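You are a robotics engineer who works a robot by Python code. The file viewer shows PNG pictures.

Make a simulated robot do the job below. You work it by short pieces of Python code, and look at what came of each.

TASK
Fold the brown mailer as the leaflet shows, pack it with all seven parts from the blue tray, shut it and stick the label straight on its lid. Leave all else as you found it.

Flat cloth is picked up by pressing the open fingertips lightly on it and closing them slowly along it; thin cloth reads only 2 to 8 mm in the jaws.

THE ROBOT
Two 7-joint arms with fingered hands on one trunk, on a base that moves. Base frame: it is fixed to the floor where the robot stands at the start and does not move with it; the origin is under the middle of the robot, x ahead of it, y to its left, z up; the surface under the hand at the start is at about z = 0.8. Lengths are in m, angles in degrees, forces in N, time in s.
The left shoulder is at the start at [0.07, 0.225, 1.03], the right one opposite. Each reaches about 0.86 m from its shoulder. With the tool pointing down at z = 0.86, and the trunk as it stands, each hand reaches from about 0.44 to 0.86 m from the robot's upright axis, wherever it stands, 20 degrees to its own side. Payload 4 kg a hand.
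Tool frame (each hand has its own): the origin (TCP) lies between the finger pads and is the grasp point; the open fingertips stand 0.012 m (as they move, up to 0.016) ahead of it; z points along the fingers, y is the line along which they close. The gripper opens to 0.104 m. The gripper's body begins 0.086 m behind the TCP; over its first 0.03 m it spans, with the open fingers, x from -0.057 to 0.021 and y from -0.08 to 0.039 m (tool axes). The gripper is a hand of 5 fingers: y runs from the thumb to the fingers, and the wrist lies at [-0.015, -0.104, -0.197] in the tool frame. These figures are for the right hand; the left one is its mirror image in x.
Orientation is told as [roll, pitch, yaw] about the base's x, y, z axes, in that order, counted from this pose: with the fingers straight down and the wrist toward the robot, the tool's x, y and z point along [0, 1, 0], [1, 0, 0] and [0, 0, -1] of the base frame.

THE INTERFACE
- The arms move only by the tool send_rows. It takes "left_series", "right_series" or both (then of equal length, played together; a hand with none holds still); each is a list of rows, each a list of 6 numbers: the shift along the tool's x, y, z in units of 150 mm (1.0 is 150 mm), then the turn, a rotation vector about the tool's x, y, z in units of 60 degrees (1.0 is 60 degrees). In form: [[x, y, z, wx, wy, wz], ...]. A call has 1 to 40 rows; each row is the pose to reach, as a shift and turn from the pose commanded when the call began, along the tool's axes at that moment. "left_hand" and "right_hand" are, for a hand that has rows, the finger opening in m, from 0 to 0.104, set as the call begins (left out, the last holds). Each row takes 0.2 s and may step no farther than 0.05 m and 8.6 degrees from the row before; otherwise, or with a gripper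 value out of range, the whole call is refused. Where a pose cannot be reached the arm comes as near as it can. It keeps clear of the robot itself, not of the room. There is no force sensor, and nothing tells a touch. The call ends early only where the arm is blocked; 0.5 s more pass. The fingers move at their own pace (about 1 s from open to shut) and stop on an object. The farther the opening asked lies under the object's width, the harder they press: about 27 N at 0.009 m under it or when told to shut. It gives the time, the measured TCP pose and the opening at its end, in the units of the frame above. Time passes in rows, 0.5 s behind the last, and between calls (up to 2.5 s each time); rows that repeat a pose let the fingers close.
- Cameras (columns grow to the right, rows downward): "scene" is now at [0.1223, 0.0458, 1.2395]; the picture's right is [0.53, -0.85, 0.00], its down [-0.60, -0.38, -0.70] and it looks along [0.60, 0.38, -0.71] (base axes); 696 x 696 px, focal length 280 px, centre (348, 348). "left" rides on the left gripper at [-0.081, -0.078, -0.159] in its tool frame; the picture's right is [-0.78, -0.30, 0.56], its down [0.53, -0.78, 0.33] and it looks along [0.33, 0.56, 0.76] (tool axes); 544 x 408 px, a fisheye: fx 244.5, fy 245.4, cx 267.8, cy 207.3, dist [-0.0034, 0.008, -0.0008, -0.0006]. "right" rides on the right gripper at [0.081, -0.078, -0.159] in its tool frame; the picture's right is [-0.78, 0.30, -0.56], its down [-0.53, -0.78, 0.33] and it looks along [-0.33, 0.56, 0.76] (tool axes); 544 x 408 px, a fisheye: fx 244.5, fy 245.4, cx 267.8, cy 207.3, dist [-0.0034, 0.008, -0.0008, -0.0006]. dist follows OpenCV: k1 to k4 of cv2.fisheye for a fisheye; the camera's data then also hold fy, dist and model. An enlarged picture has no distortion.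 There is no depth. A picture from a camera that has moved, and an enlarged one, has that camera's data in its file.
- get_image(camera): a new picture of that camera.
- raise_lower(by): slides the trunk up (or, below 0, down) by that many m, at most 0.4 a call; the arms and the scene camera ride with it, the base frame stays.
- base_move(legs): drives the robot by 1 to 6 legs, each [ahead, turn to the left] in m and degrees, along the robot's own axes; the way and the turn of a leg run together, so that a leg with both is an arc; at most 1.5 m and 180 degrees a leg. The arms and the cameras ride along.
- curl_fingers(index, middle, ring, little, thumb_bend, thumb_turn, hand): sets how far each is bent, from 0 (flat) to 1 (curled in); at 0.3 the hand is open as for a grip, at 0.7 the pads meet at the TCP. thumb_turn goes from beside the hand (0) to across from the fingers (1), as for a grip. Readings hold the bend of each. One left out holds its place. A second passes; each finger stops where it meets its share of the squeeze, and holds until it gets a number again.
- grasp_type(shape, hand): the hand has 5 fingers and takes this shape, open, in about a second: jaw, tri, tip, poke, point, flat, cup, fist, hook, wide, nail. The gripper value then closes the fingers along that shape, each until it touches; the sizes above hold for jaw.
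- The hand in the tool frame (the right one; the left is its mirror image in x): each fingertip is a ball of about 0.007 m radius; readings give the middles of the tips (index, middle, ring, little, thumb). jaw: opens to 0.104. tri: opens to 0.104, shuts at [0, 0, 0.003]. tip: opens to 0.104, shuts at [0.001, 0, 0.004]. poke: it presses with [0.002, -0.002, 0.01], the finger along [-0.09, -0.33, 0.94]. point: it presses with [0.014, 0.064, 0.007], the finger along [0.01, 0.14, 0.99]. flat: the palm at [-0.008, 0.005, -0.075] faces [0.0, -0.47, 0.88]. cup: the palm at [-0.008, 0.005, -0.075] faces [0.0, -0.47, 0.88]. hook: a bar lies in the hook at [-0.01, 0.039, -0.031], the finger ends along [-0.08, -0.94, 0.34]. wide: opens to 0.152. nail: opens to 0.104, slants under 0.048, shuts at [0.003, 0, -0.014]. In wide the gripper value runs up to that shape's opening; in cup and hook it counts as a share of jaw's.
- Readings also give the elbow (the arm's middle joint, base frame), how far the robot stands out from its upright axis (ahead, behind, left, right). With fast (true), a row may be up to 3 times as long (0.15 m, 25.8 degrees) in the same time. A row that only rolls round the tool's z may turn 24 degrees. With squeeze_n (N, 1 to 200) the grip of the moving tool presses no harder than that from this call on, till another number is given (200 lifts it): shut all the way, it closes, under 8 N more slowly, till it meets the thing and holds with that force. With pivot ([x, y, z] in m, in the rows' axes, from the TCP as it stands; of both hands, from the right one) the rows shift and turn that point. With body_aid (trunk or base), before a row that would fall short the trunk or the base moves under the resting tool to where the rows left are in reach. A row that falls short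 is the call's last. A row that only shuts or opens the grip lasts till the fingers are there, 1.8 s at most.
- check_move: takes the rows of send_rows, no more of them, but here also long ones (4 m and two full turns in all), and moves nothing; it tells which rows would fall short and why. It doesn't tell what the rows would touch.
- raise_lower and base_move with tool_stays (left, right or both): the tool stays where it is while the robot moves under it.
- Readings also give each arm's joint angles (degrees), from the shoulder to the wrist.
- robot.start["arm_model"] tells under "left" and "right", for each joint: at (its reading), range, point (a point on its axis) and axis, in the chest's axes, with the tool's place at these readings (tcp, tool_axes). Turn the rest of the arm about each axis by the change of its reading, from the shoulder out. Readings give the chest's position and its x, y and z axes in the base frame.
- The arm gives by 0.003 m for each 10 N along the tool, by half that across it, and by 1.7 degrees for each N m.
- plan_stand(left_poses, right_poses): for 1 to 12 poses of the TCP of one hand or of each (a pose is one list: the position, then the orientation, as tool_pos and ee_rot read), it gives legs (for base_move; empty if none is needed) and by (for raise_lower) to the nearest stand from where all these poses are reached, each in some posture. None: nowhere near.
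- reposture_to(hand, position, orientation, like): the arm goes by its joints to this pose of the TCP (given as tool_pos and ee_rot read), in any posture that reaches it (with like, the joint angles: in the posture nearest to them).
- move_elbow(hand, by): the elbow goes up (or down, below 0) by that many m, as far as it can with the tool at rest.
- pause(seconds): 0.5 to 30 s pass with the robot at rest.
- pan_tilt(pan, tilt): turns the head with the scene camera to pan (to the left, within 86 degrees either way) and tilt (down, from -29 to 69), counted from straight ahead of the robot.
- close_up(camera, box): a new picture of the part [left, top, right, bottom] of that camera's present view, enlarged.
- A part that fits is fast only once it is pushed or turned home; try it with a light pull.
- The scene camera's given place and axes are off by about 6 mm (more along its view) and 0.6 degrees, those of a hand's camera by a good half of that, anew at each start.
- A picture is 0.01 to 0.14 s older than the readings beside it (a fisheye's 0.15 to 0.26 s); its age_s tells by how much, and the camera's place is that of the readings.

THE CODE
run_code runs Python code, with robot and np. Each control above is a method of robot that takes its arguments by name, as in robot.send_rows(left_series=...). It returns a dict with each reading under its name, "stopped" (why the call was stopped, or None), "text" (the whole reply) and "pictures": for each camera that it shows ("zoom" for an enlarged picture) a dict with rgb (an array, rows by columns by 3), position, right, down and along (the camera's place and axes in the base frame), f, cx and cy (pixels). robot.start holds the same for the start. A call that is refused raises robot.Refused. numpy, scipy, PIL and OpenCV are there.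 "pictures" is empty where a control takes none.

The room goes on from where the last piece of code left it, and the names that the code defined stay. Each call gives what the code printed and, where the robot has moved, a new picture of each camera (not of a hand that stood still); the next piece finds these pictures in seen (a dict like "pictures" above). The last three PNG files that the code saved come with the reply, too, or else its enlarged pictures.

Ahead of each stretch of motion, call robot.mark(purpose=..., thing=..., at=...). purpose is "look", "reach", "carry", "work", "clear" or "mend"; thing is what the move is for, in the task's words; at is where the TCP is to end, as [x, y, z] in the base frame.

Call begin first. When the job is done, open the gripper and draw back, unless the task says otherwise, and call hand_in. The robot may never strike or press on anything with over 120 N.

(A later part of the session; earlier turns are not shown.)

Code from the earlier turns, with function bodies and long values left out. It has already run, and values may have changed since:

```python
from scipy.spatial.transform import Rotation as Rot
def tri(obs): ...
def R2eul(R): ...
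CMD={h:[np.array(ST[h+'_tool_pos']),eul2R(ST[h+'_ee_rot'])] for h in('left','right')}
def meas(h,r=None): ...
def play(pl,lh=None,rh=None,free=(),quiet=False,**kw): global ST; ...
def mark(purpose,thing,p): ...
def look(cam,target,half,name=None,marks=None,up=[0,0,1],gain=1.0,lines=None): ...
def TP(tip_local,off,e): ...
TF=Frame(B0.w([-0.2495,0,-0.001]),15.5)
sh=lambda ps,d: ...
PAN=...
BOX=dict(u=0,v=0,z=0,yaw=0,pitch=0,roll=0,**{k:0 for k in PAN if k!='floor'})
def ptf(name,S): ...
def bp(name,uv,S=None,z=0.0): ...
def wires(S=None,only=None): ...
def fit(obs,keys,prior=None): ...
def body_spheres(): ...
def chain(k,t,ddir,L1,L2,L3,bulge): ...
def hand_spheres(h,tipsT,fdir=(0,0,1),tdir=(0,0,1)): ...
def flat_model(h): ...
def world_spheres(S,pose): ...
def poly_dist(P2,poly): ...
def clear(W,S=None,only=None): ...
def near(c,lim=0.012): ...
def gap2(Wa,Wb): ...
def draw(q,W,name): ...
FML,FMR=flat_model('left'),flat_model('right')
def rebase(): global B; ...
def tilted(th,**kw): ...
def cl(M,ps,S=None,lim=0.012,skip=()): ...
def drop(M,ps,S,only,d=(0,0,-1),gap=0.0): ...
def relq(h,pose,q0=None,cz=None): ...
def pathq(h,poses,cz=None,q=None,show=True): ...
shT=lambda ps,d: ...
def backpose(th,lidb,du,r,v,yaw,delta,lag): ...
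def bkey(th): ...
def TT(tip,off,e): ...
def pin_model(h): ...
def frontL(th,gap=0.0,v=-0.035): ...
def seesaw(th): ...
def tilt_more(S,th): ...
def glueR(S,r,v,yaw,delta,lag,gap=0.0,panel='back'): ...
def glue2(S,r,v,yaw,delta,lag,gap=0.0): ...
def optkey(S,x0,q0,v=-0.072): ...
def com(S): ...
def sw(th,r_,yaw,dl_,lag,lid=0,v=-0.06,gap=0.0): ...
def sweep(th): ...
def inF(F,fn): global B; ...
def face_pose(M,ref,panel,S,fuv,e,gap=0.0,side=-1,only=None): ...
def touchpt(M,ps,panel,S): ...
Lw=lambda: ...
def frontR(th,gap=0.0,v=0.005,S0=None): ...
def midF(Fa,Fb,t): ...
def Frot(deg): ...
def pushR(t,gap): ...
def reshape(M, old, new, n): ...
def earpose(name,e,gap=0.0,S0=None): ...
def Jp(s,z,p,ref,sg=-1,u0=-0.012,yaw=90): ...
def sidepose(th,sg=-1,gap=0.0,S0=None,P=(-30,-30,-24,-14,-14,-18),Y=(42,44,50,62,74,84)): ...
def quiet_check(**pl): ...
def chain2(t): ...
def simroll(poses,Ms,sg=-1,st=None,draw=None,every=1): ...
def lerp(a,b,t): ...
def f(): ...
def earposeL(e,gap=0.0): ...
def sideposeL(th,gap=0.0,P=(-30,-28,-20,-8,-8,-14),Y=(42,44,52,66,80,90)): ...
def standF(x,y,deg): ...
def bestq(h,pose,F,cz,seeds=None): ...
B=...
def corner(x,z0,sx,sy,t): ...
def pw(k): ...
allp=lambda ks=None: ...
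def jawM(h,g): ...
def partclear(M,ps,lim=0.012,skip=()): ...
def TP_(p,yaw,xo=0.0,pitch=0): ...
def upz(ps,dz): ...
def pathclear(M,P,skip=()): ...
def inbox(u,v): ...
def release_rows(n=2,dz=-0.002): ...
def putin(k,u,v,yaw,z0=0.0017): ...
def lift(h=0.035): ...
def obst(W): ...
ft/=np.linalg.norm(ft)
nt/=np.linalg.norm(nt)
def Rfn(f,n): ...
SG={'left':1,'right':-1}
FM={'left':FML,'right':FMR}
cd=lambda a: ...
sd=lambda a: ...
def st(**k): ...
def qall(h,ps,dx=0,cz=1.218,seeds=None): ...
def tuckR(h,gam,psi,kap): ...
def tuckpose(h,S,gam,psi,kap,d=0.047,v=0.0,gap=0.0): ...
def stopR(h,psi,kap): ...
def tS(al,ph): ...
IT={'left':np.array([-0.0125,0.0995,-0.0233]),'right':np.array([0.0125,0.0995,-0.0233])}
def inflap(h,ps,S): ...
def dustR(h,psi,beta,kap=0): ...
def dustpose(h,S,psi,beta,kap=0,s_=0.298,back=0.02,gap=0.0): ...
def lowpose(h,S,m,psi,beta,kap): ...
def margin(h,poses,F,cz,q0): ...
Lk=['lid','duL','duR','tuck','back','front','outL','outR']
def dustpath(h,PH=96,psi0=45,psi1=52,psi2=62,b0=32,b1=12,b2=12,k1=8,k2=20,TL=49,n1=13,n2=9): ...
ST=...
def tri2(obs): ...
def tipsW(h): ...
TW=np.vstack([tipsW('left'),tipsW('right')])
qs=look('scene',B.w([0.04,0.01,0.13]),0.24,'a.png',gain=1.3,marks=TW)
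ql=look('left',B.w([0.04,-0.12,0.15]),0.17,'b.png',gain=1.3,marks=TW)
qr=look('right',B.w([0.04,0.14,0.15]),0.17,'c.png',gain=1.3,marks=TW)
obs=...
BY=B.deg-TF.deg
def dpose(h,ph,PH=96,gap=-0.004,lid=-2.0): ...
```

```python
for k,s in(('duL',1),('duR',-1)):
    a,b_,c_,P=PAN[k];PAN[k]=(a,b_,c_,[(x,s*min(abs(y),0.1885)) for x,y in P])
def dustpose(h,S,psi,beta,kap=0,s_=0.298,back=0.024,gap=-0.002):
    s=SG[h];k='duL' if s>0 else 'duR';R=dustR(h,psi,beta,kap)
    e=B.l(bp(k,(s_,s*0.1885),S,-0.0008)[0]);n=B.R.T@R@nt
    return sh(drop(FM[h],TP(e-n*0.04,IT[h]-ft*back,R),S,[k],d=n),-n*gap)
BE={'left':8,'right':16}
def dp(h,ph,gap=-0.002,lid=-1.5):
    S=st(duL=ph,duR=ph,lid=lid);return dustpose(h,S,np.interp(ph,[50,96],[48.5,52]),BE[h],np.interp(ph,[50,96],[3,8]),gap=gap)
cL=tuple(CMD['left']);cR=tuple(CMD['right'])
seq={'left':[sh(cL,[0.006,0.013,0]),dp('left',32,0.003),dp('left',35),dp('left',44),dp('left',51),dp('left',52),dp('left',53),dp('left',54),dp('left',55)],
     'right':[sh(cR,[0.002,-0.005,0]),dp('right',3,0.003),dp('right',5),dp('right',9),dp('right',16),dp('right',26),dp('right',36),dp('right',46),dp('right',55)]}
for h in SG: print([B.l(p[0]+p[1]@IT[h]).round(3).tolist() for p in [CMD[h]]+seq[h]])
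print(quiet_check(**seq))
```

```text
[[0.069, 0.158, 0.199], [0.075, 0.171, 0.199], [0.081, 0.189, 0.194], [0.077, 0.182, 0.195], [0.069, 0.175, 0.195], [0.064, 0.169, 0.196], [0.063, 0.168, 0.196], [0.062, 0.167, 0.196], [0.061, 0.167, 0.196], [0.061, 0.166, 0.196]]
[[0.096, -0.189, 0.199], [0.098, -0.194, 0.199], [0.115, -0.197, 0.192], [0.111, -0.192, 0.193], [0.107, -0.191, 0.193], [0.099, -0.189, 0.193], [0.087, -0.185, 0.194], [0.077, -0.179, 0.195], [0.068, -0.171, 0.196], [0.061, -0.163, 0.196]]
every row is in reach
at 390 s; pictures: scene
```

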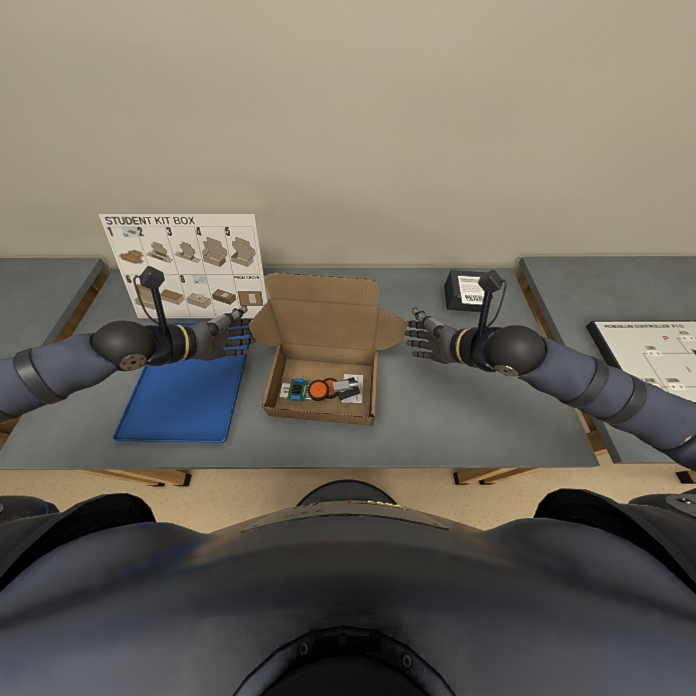

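```python
seq={'left':[sh(cL,[0.007,0.016,-0.002]),dp('left',32,0.001),dp('left',32,0.000),dp('left',38,-0.004),dp('left',48,-0.007),dp('left',51,-0.008),dp('left',53,-0.008),dp('left',54,-0.008),dp('left',55,-0.008),dp('left',56,-0.008)],
     'right':[sh(cR,[0.002,-0.005,0]),sh(dp('right',3,0.003),[-0.006,-0.002,0]),dp('right',3,0.001),dp('right',6,-0.003),dp('right',10,-0.006),dp('right',18,-0.008),dp('right',28,-0.008),dp('right',38,-0.008),dp('right',48,-0.008),dp('right',56,-0.008)]}
mark('work','dust flaps of the mailer',seq['right'][-1][0])
play(seq)
S=st(duL=56,duR=56,lid=-1.5)
TW=np.vstack([tipsW('left'),tipsW('right')])
qs=look('scene',B.w([0.04,0.0,0.13]),0.24,'a.png',gain=1.3,marks=TW,lines=wires(S,Lk))
ql=look('left',B.w([0.04,-0.13,0.15]),0.17,'b.png',gain=1.3,marks=TW,lines=wires(S,Lk))
qr=look('right',B.w([0.04,0.13,0.15]),0.17,'c.png',gain=1.3,marks=TW,lines=wires(S,Lk))
```

```text
left at [-0.01    0.1034  0.2516] err mm [-0.3 -0.3  2. ] deg 0.8 gap 0.0959 q [ 33  78 -60 129  65 -28 119] chest 1.314
right at [-0.0174 -0.1127  0.2486] err mm [-0.3 -1.4 -0.5] deg 0.7 gap 0.0962 q [ 21  54 -50 139  32 -54 143] chest 1.314
at 393 s; pictures: scene, right, left, a.png, b.png, c.png
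```

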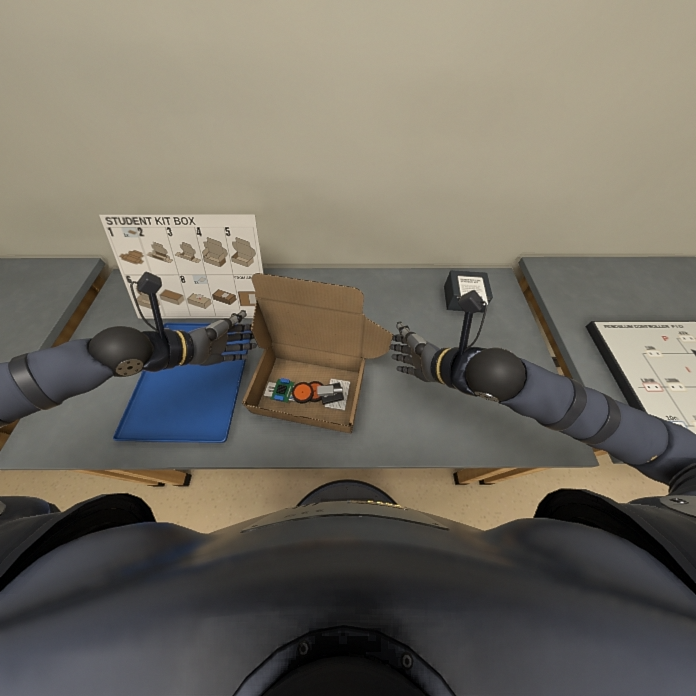

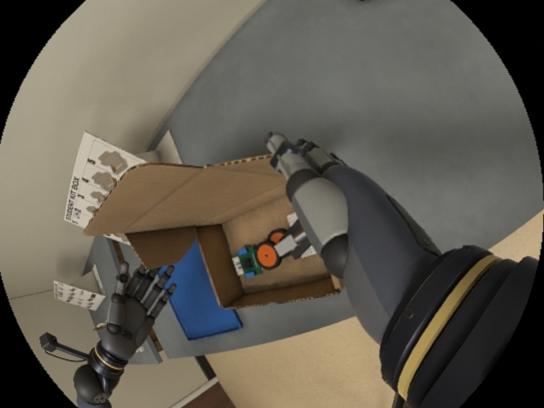

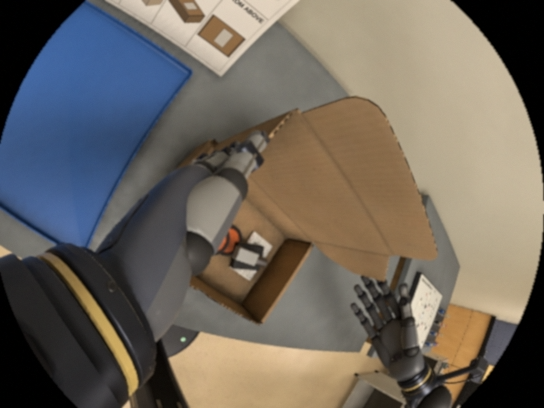

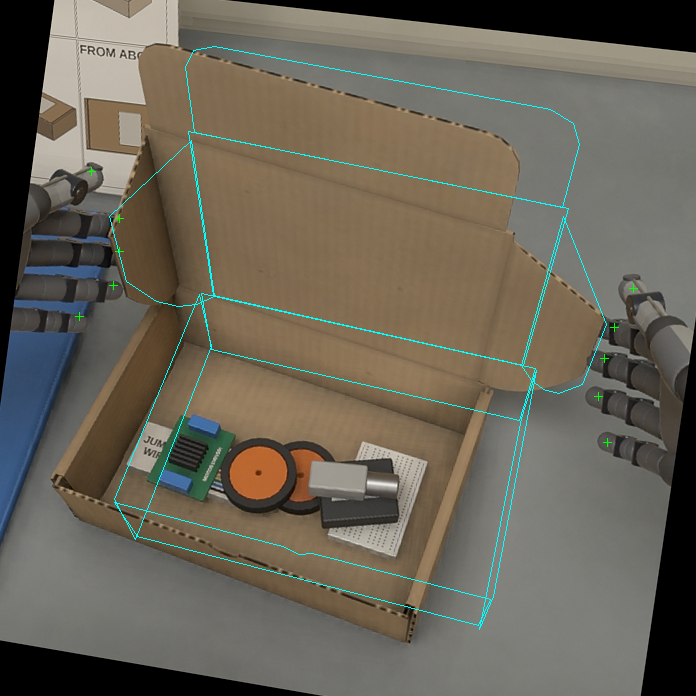

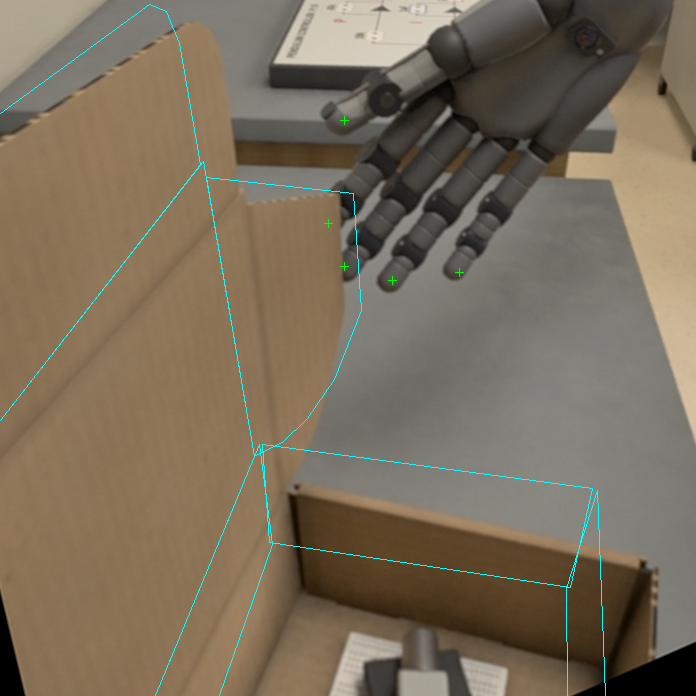

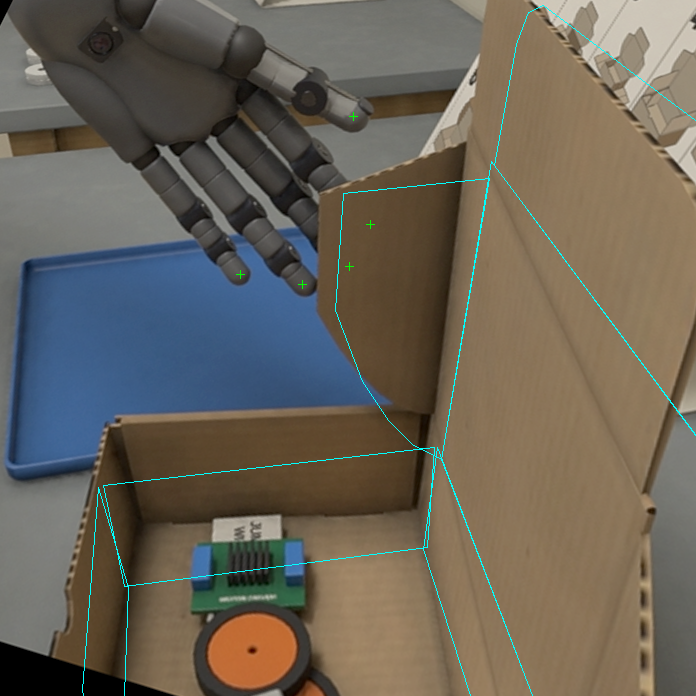

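```python
obs=[(qs,110,228,'duL',(0.303,0.1885)),(qs,605,318,'duR',(0.303,-0.1885)),(qs,165,44,'tuck',(0.405,0.097)),(qs,493,132,'tuck',(0.405,-0.097)),(qs,145,127,'lid',(0.334,0.1215)),(qs,514,232,'lid',(0.334,-0.1215)),
(qs,52,482,'front',(-0.1645,0.131)),(qs,416,618,'front',(-0.1645,-0.131)),(qs,76,517,'front',(-0.0865,0.131)),(qs,410,642,'front',(-0.0865,-0.131)),
(ql,339,192,'duR',(0.303,-0.1885)),(ql,343,305,'duR',(0.238,-0.1885)),(ql,243,188,'lid',(0.334,-0.1215)),(ql,657,568,'front',(-0.1645,-0.131)),
(qr,320,194,'duL',(0.303,0.1885)),(qr,317,310,'duL',(0.238,0.1885)),(qr,105,424,'front',(-0.1645,0.131))]
BOX.update(duL=85,duR=15)
fit(obs,['u','v','yaw','lid','duL','duR','tuck','back'])
rebase();BY=B.deg-TF.deg;print(TF.l(B.w([0,0,0])),BY)
for h in SG: print(h,cl(FM[h],meas(h),BOX,0.02),inflap(h,meas(h),BOX).round(4),touchpt(FM[h],meas(h),'duL' if h=='left' else 'duR',BOX))
look('scene',B.w([0.085,-0.13,0.082]),0.04,'a.png',gain=1.5)
look('left',B.w([0.085,-0.13,0.082]),0.045,'b.png',gain=1.5)
look('right',B.w([0.085,0.13,0.082]),0.045,'c.png',gain=1.5)
```

```text
{'u': -0.0113, 'v': 0.0377, 'yaw': -6.0, 'lid': -2.1, 'duL': 88.9, 'duR': 13.3, 'tuck': 1.8, 'back': 88.2} res mm [2.9 1.5 1.8 1.1 3.2 0.9 1.5 3.6 5.2 2.4 3.5 5.2 2.6 1.2 1.  2.5 3.4]
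[0.1879 0.1037 0.001 ] -11.95659203224061
left {'duL': -3} [ 0.2839  0.1606 -0.0082] (23, [0.27, 0.18])
right {'duR': -5} [ 0.2832 -0.1879 -0.0091] (19, [0.259, -0.192])
at 393 s; pictures: a.png, b.png, c.png
```

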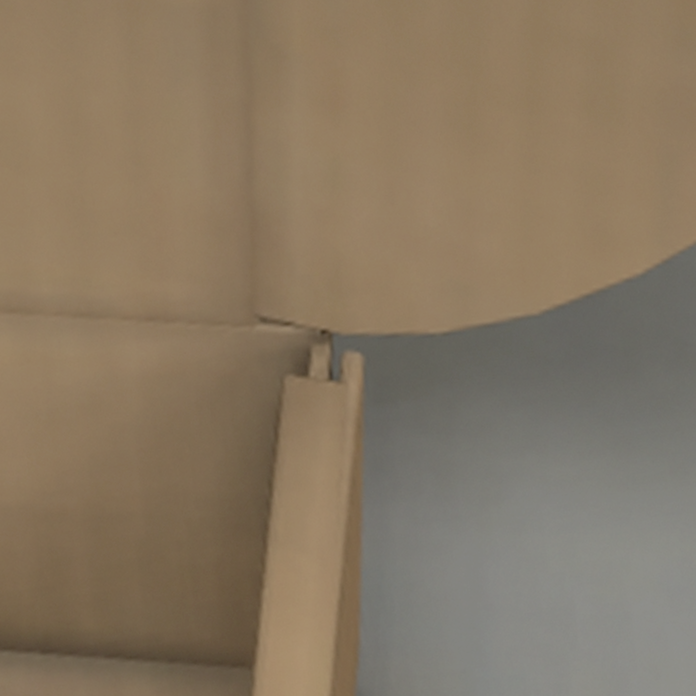

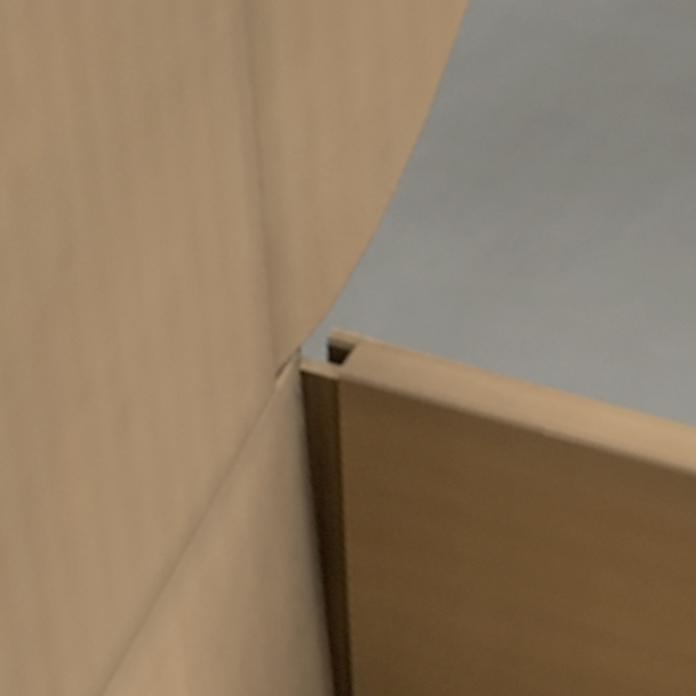

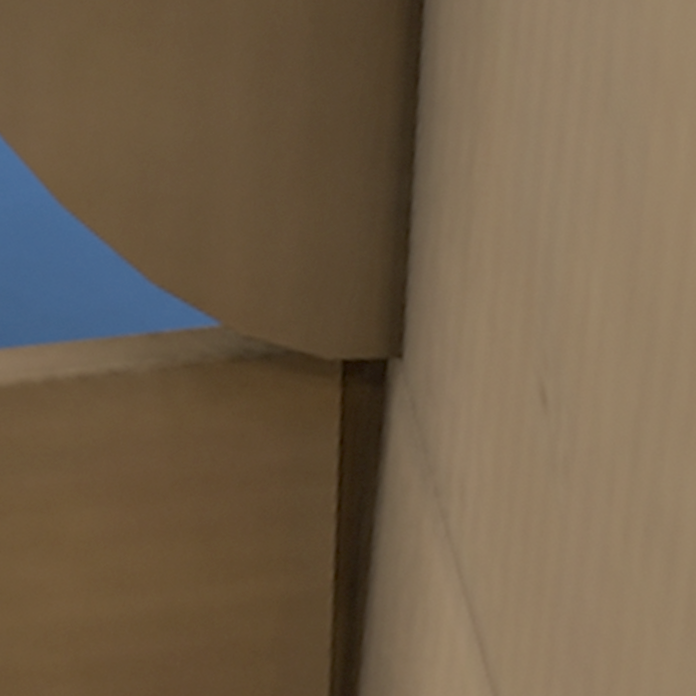

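```python
def boxat(x,y,yaw,**k):
    p=B.l(TF.w([x,y,0]));return st(u=p[0],v=p[1],yaw=yaw-BY,**k)
def edge(h,S,s_=0.29): return bp('duL' if h=='left' else 'duR',(s_,SG[h]*0.1885),S,-0.0008)[0]
def rotz(R,a): return Rot.from_euler('z',a,degrees=True).as_matrix()@R
cL=tuple(CMD['left']);cR=tuple(CMD['right']);b0=TF.l(B.w([0,0,0]))
seq={'left':[],'right':[]};A_=np.array([0.12,0.28,0.45,0.62,0.78,0.9,1.0])
for a in A_:
    cph=cd(13.3)+a*(cd(58)-cd(13.3));ph=np.degrees(np.arccos(cph));g=(ph-13.3)/(58-13.3)
    S=boxat(b0[0]+0.006*g,b0[1]-0.018*a,BY+5.5*g,duR=ph,duL=89)
    for h,c,dy in(('left',cL,3*g),('right',cR,0)):
        tip=c[0]+c[1]@IT[h]+edge(h,S)-edge(h,BOX);R=rotz(c[1],dy);seq[h].append((tip-R@IT[h],R))
for h in SG: print([TF.l(p[0]+p[1]@IT[h]).round(3).tolist() for p in [CMD[h]]+seq[h]])
print(quiet_check(**seq));pathq('right',seq['right'][::2])
```

```text
[[0.27, 0.217, 0.197], [0.269, 0.216, 0.197], [0.268, 0.214, 0.197], [0.268, 0.211, 0.197], [0.267, 0.209, 0.197], [0.266, 0.207, 0.197], [0.266, 0.205, 0.197], [0.265, 0.203, 0.197]]
[[0.238, -0.096, 0.197], [0.233, -0.092, 0.198], [0.229, -0.088, 0.199], [0.227, -0.084, 0.199], [0.226, -0.081, 0.2], [0.225, -0.078, 0.2], [0.224, -0.076, 0.2], [0.224, -0.075, 0.2]]
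every row is in reach
[ 15  50 -45 139  32 -57 139] er 0.000 mg 4 elbow [-0.16 -0.61  0.3 ]
[ 11  45 -40 140  31 -61 135] er 0.000 mg 3 elbow [-0.17 -0.6   0.28]
[  8  41 -37 141  30 -65 132] er 0.000 mg 3 elbow [-0.18 -0.58  0.26]
[  5  37 -34 141  30 -67 128] er 0.000 mg 3 elbow [-0.2  -0.57  0.25]
at 393 s; pictures: scene
```

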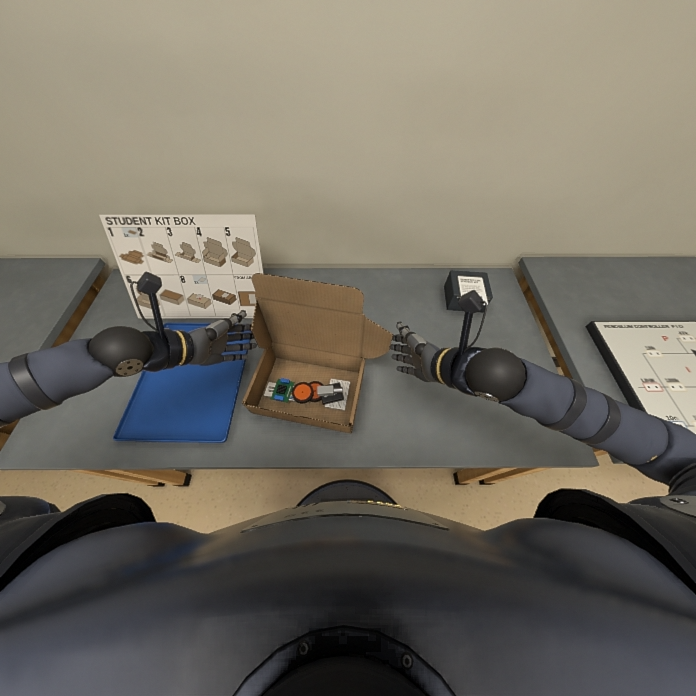

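```python
mark('work','dust flaps of the mailer',seq['right'][-1][0])
play(seq)
TW=np.vstack([tipsW('left'),tipsW('right')])
qs=look('scene',B.w([0.04,-0.01,0.13]),0.24,'a.png',gain=1.3,marks=TW,lines=wires(S,Lk))
ql=look('left',B.w([0.04,-0.14,0.15]),0.17,'b.png',gain=1.3,marks=TW,lines=wires(S,Lk))
qr=look('right',B.w([0.04,0.11,0.15]),0.17,'c.png',gain=1.3,marks=TW,lines=wires(S,Lk))
```

```text
left at [-0.0042  0.0504  0.2515] err mm [-0.1  2.1  1.9] deg 0.5 gap 0.0001 q [ 30  75 -58 132  52 -31 132] chest 1.314
right at [-0.0081 -0.1327  0.2514] err mm [ 0.  -2.4 -0.6] deg 0.9 gap 0.0962 q [ 20  49 -51 141  27 -60 145] chest 1.314
at 395 s; pictures: scene, right, left, a.png, b.png, c.png
```

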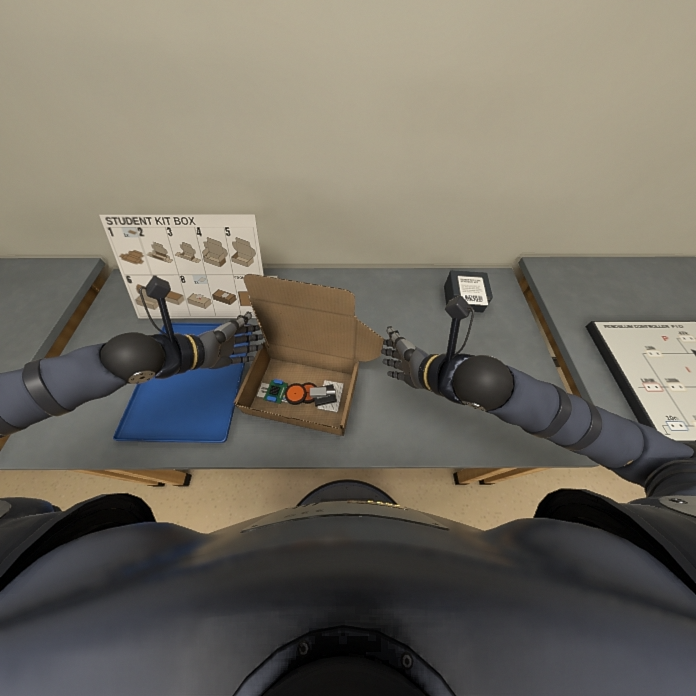

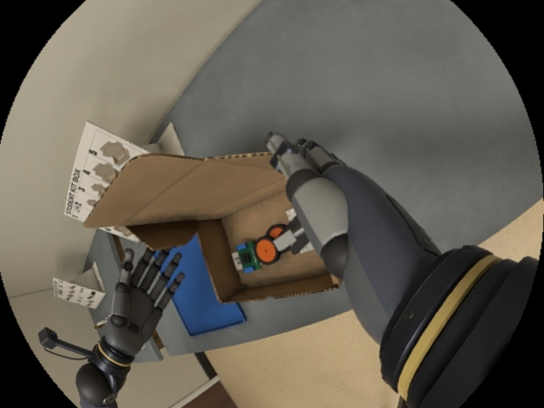

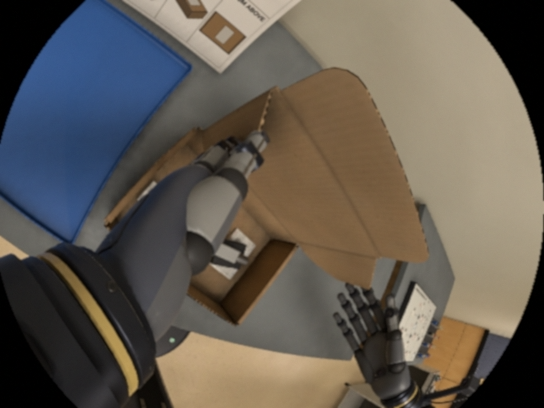

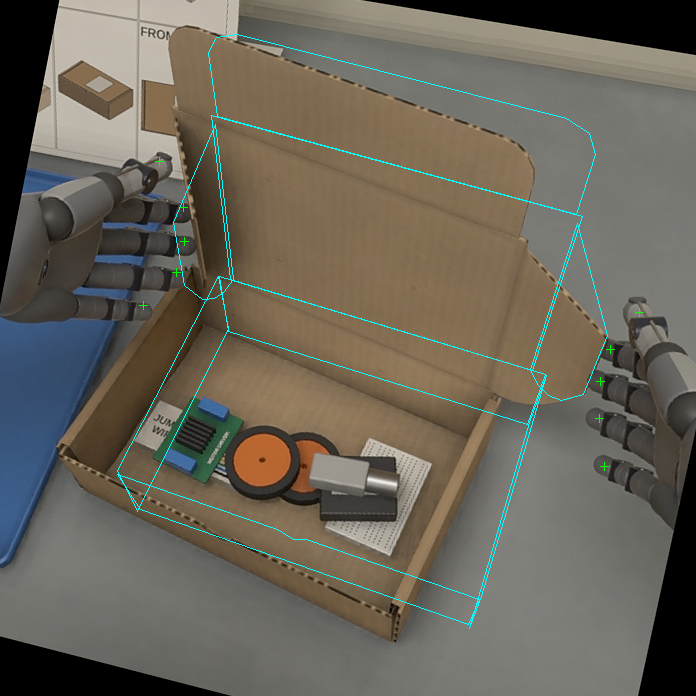

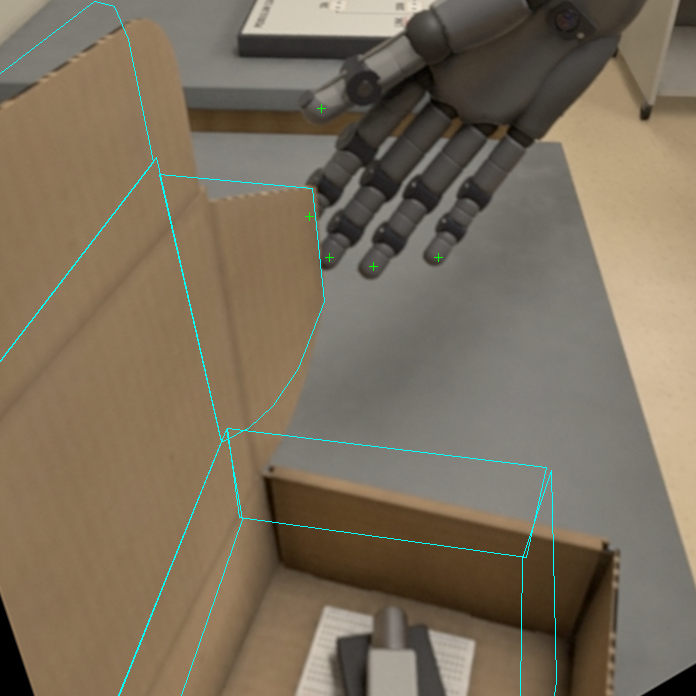

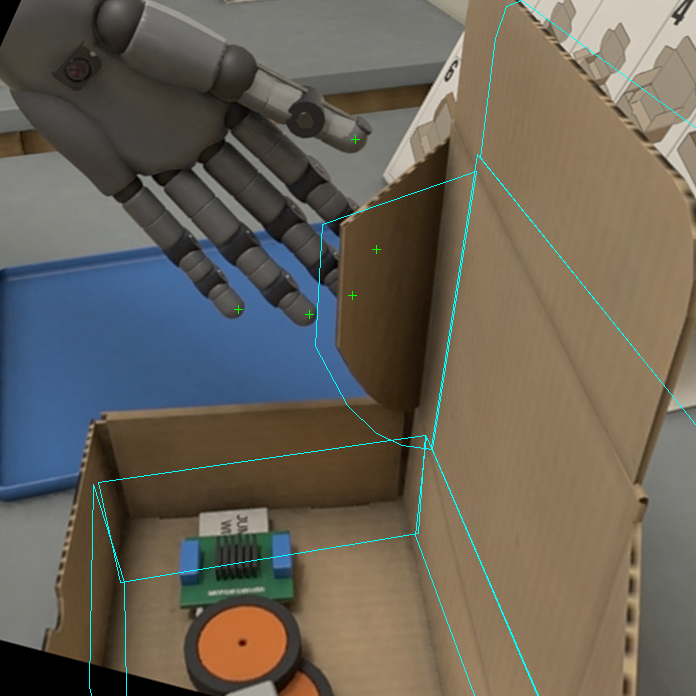

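```python
obs=[(qs,195,212,'duL',(0.303,0.1885)),(qs,607,337,'duR',(0.303,-0.1885)),(qs,193,27,'tuck',(0.405,0.097)),(qs,508,139,'tuck',(0.405,-0.097)),(qs,173,105,'lid',(0.334,0.1215)),(qs,527,239,'lid',(0.334,-0.1215)),
(qs,58,448,'front',(-0.1645,0.131)),(qs,400,617,'front',(-0.1645,-0.131)),(qs,83,484,'front',(-0.0865,0.131)),(qs,396,641,'front',(-0.0865,-0.131)),
(ql,312,186,'duR',(0.303,-0.1885)),(ql,323,299,'duR',(0.238,-0.1885)),(ql,204,187,'lid',(0.334,-0.1215)),(ql,619,551,'front',(-0.1645,-0.131)),
(qr,342,224,'duL',(0.303,0.1885)),(qr,337,347,'duL',(0.238,0.1885)),(qr,92,420,'front',(-0.1645,0.131)),(qr,646,498,'lid',(0.334,-0.1215))]
BOX.update(duL=120,duR=15)
fit(obs,['u','v','yaw','lid','duL','duR','tuck','back'])
rebase();BY=B.deg-TF.deg;print(TF.l(B.w([0,0,0])),BY)
for h in SG: print(h,cl(FM[h],meas(h),BOX,0.02),inflap(h,meas(h),BOX).round(4),touchpt(FM[h],meas(h),'duL' if h=='left' else 'duR',BOX))
look('scene',B.w([0.085,-0.13,0.082]),0.03,'a.png',gain=1.5)
look('left',B.w([0.085,-0.13,0.082]),0.035,'b.png',gain=1.5)
look('right',B.w([0.085,-0.13,0.1]),0.12,'c.png',gain=1.5)
```

```text
{'u': -0.0079, 'v': 0.0202, 'yaw': -1.2, 'lid': -5.3, 'duL': 126.1, 'duR': 17.0, 'tuck': 3.2, 'back': 90.2} res mm [3.3 1.1 1.6 0.8 1.8 0.2 2.1 4.6 4.4 3.3 3.4 3.8 3.3 2.5 3.7 3.8 4.6 5.8]
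[0.1843 0.1251 0.001 ] -13.19090472319154
left {'duL': -6} [ 0.2834  0.1623 -0.0032] (0, [0.283, 0.162])
right {'duR': -2} [ 0.2851 -0.19   -0.0082] (19, [0.26, -0.194])
at 395 s; pictures: a.png, b.png, c.png
```

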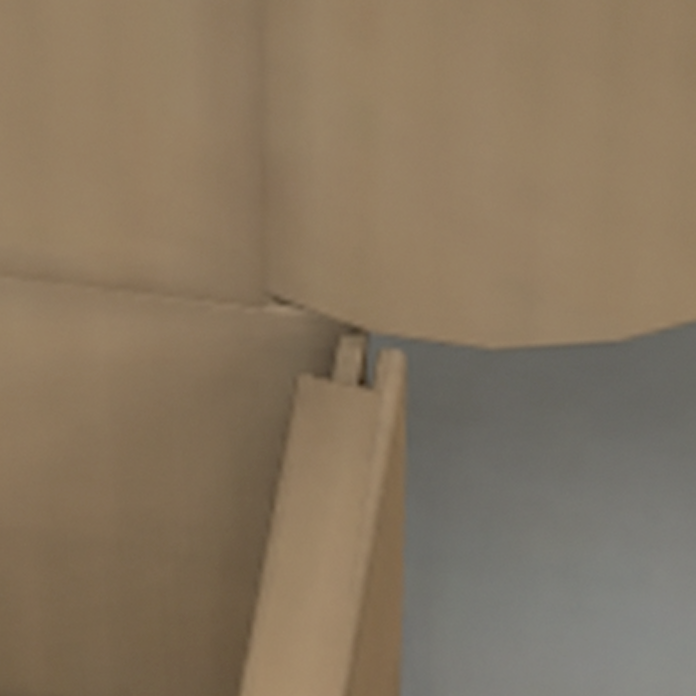

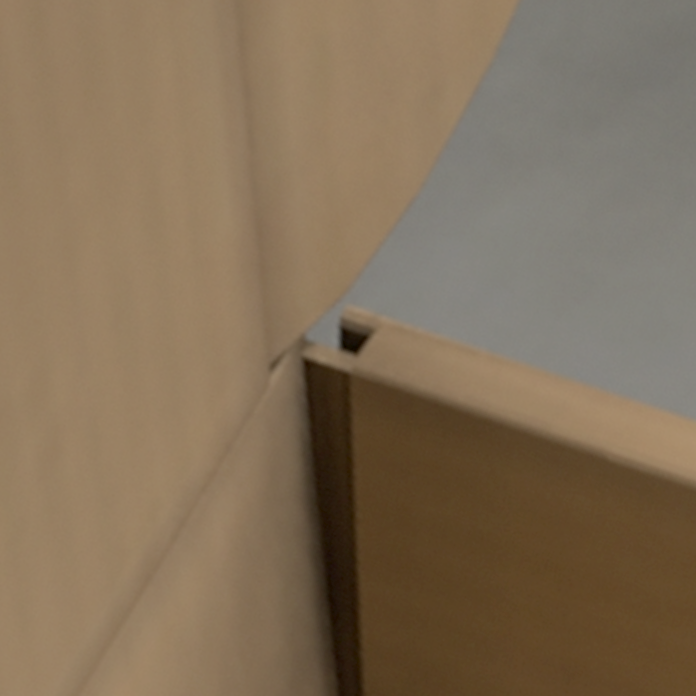

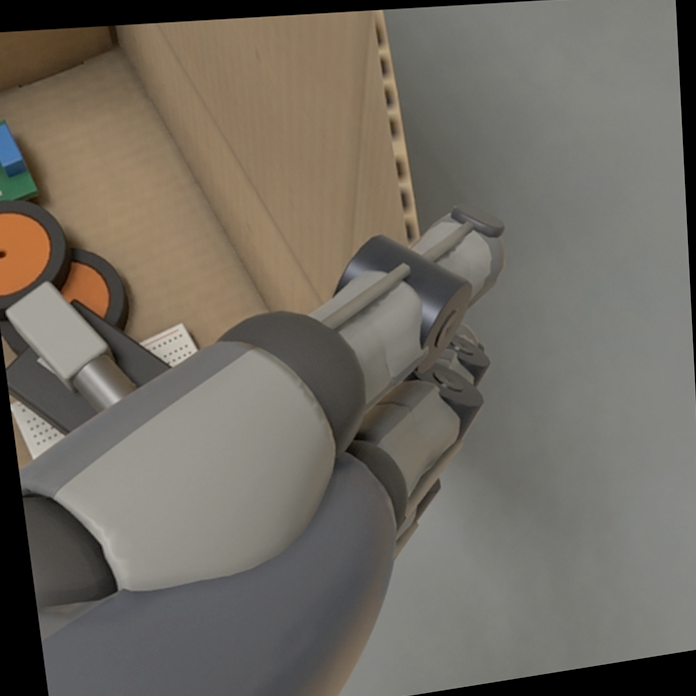

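```python
za=look('scene',B.w([0.085,-0.13,0.082]),0.03,None,gain=1.5)
zb=look('left',B.w([0.085,-0.13,0.082]),0.035,None,gain=1.5)
for nm,a,b in(('notch',(272,298),(272,369)),('ear top at back wall',(340,336),(305,347)),('outer wall back top',(382,349),(343,311)),('inner wall back top',(300,378),(352,370))):
    x,r=tri([(za,*a),(zb,*b)]);print(nm,B.l(x).round(4),r)
for k in('outR','spR','inR','beR'): print(k,PAN[k])
look('scene',B.w([0.085,-0.13,0.082]),0.03,'a.png',gain=1.5,lines=wires(BOX,['duR','back','outR','spR','inR','beR']))
look('scene',B.w([0.085,0.125,0.082]),0.04,'b.png',gain=1.5)
look('left',B.w([0.085,0.125,0.082]),0.04,'c.png',gain=1.5)
print(ST['right_fingertips'],ST['left_fingertips'])
```

```text
notch [ 0.0894 -0.1229  0.083 ] [0.0009, 0.0009]
ear top at back wall [ 0.0884 -0.1291  0.0803] [0.0012, 0.0012]
outer wall back top [ 0.0861 -0.1331  0.0829] [0.0011, 0.0011]
inner wall back top [ 0.0822 -0.1265  0.0825] [0.0009, 0.0009]
outR ('floor', (0, -0.133), (-1, 0, 0), [(-0.088, -0.133), (-0.088, -0.211), (0.088, -0.211), (0.088, -0.133)])
spR ('outR', (0, -0.211), (-1, 0, 0), [(-0.084, -0.211), (-0.084, -0.2175), (0.084, -0.2175), (0.084, -0.211)])
inR ('spR', (0, -0.2175), (-1, 0, 0), [(-0.084, -0.2175), (-0.081, -0.294), (-0.062, -0.294), (-0.06, -0.297), (-0.031, -0.297), (-0.029, -0.294), (0.029, -0.294), (0.031, -0.297), (0.06, -0.297), (0.062, -0.294), (0.081, -0.294), (0.084, -0.2175)])
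beR ('back', (0, -0.13), (-1, 0, 0), [(0.0895, -0.13), (0.0895, -0.209), (0.093, -0.212), (0.146, -0.212), (0.158, -0.187), (0.1625, -0.131)])
[[0.0112, 0.0962, -0.0255], [-0.0112, 0.1055, -0.0202], [-0.0322, 0.097, -0.0244], [-0.0552, 0.0749, -0.036], [0.0412, 0.0568, -0.0469]] [[-0.0122, 0.0985, -0.0254], [0.011, 0.1051, -0.0191], [0.0312, 0.0954, -0.02], [0.0541, 0.0765, -0.0359], [-0.0409, 0.0574, -0.0466]]
at 395 s; pictures: a.png, b.png, c.png
```

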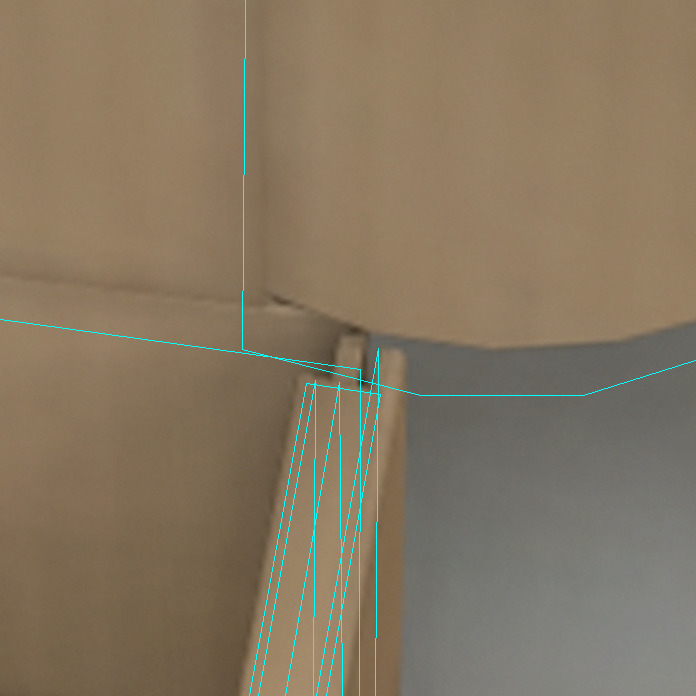

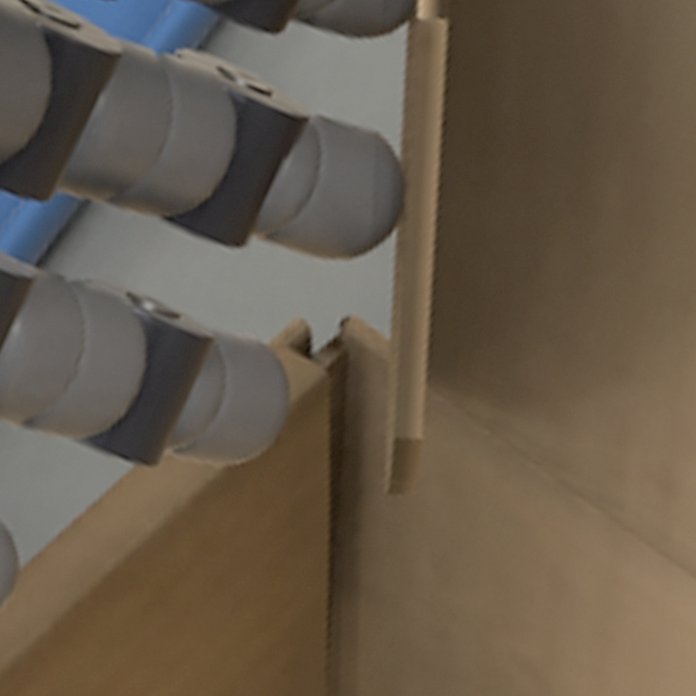

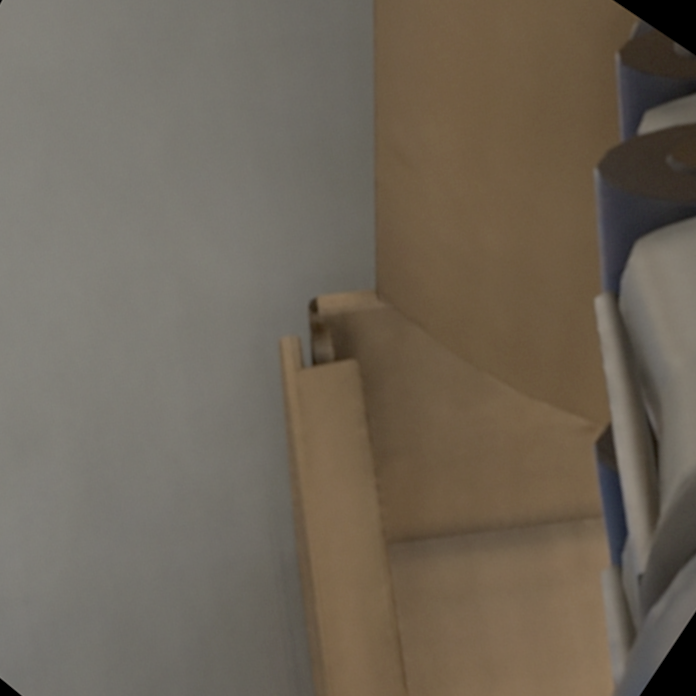

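```python
BOX['back']=86.0
obs2=obs+[(za,272,298,'lid',(0.166,-0.1215)),(zb,272,369,'lid',(0.166,-0.1215)),(za,300,378,'spR',(0.084,-0.2175)),(zb,352,370,'spR',(0.084,-0.2175))]
fit(obs2,['u','v','yaw','lid','duL','duR','tuck'])
rebase();BY=B.deg-TF.deg;print(TF.l(B.w([0,0,0])),BY)
cL=tuple(CMD['left']);cR=tuple(CMD['right'])
for h in SG: print(h,B.l(CMD[h][0]+CMD[h][1]@IT[h]),R2eul(B.R.T@CMD[h][1]).round())
S1=st(duL=90,duR=8)
def flatL(S,psi,beta,kap,s_=0.275,w=-0.004,gap=0.0):
    R=dustR('left',psi,beta,kap);Rp,t=ptf('duL',S);n=B.R.T@R@nt
    return sh(drop(FML,TP(Rp@np.array([s_,0.12+w,-0.04])+t,IT['left'],R),S,['duL','lid','tuck'],d=n),-n*gap)
for psi,beta,kap in((50,0,3),(52,2,6),(55,4,6)):
    p=flatL(S1,psi,beta,kap,s_=0.285);print(B.l(p[0]+p[1]@IT['left']),touchpt(FML,p,'duL',S1),cl(FML,p,S1),relq('left',p)[:3])
for psi,beta in((50,25),(58,25),(58,32)):
    p=dustpose('right',S1,psi,beta,4,back=0.032,s_=0.295,gap=0);print(B.l(p[0]+p[1]@IT['right']),inflap('right',p,S1),touchpt(FMR,p,'duR',S1),relq('right',p)[:3])
```

```text
{'u': -0.0002, 'v': -0.0006, 'yaw': -0.1, 'lid': 0.7, 'duL': 123.8, 'duR': 18.2, 'tuck': 2.2} res mm [4.6 0.5 2.1 0.8 2.7 0.9 2.3 4.4 4.8 3.  3.6 4.1 2.8 2.  4.2 3.6 4.8 6.3 0.4 3.8 1.4 3.6]
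[0.184  0.1246 0.001 ] -13.285050786425126
left [0.0611 0.0952 0.1962] [-66.  44.  38.]
right [ 0.0847 -0.1846  0.1993] [ 66.  43. -13.]
[0.103  0.131  0.1985] (23, [0.274, 0.136]) {'lid': 1, 'tuck': 9, 'duL': 0} (array([ 31.8782,  71.306 , -50.6147, 120.5724,  76.3196, -36.476 , 108.208 ]), np.float64(3.436672542771641e-16), np.float64(23.427593985490404))
[0.102  0.1308 0.2001] (23, [0.276, 0.138]) {'lid': 2, 'tuck': 11, 'duL': 0} (array([ 35.6219,  72.4082, -53.3902, 117.8218,  88.4635, -36.7208,  99.2995]), np.float64(3.2618052663043247e-16), np.float64(26.17824417181437))
[0.1009 0.1302 0.2001] (19, [0.265, 0.13]) {'lid': 1, 'tuck': 10, 'duL': 0} (array([ 37.3126,  71.2345, -52.4589, 115.8687,  92.7376, -42.3324,  96.0721]), np.float64(4.036072538161278e-16), np.float64(28.131344352182566))
[ 0.1136 -0.188   0.1833] [ 0.2718 -0.1852 -0.0256] (24, [0.262, -0.197]) (array([  0.2334,  28.0677, -22.5242, 134.2052,  37.029 , -70.1757, 111.2334]), np.float64(2.995077843141399e-16), np.float64(9.794799161626202))
[ 0.1103 -0.1892  0.1805] [ 0.2689 -0.1868 -0.0226] (23, [0.259, -0.198]) (array([  9.7062,  31.8172, -27.0017, 132.5118,  43.6444, -77.0022, 120.1128]), np.float64(1.4892582298898154e-16), np.float64(11.488161518901421))
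[ 0.1103 -0.1865  0.1807] [ 0.2691 -0.1841 -0.0223] (23, [0.259, -0.197]) (array([ 16.0654,  41.5816, -33.5193, 130.3633,  53.5168, -68.6818, 117.7087]), np.float64(1.5502718236862596e-16), np.float64(13.636694249299353))
at 395 s; pictures: none, as the robot has not moved
```

```python
S1=st(duL=90,duR=11,lid=1.0)
PL=flatL(S1,52,0,5,s_=0.285);PR=dustpose('right',S1,54,19,4,back=0.032,s_=0.302,gap=0)
def attip(h,p,R): return (B.w(p)-R@IT[h],R)
tl=B.l(PL[0]+PL[1]@IT['left']);t0=B.l(cL[0]+cL[1]@IT['left']);print(tl,B.l(PR[0]+PR[1]@IT['right']))
RL=lambda a:lerp(cL,PL,a)[1];RR=lambda a:lerp(cR,PR,a)[1]
r0=B.l(cR[0]+cR[1]@IT['right']);tr=B.l(PR[0]+PR[1]@IT['right'])
seq={'left':[attip('left',t0+[-0.004,0.014,0],RL(0.1)),attip('left',t0+[-0.005,0.034,0],RL(0.3)),attip('left',[0.07,0.15,0.198],RL(0.6)),attip('left',[tl[0]-0.004,0.148,tl[2]],RL(0.9)),sh(PL,[0,0.008,0]),sh(PL,[0,0.001,0])],
     'right':[cR,attip('right',r0+[0,-0.003,0],RR(0.1)),attip('right',r0+[0.004,-0.017,-0.003],RR(0.4)),attip('right',tr+[-0.002,-0.011,0],RR(0.8)),sh(PR,[0,-0.005,0]),PR]}
t=quiet_check(**seq);print(t)
if 'every row' in t:
    mark('mend','dust flaps of the mailer',PL[0])
    play(seq)
    TW=np.vstack([tipsW('left'),tipsW('right')]);S=S1
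    qs=look('scene',B.w([0.04,0.0,0.13]),0.24,'a.png',gain=1.3,marks=TW,lines=wires(S,Lk))
    ql=look('left',B.w([0.04,-0.14,0.15]),0.17,'b.png',gain=1.3,marks=TW,lines=wires(S,Lk))
    qr=look('right',B.w([0.04,0.11,0.15]),0.17,'c.png',gain=1.3,marks=TW,lines=wires(S,Lk))
```

```text
[0.1023 0.1314 0.1996] [ 0.1079 -0.1908  0.1888]
every row is in reach
left at [0.0453 0.0707 0.2587] err mm [0.3 0.7 0.5] deg 0.4 gap 0.0001 q [ 42  73 -61 120  83 -35 107] chest 1.315
right at [ 0.0346 -0.1488  0.248 ] err mm [1.  0.4 1.3] deg 0.3 gap 0.0962 q [ 24  47 -50 136  33 -63 146] chest 1.315
at 397 s; pictures: scene, right, left, a.png, b.png, c.png
```

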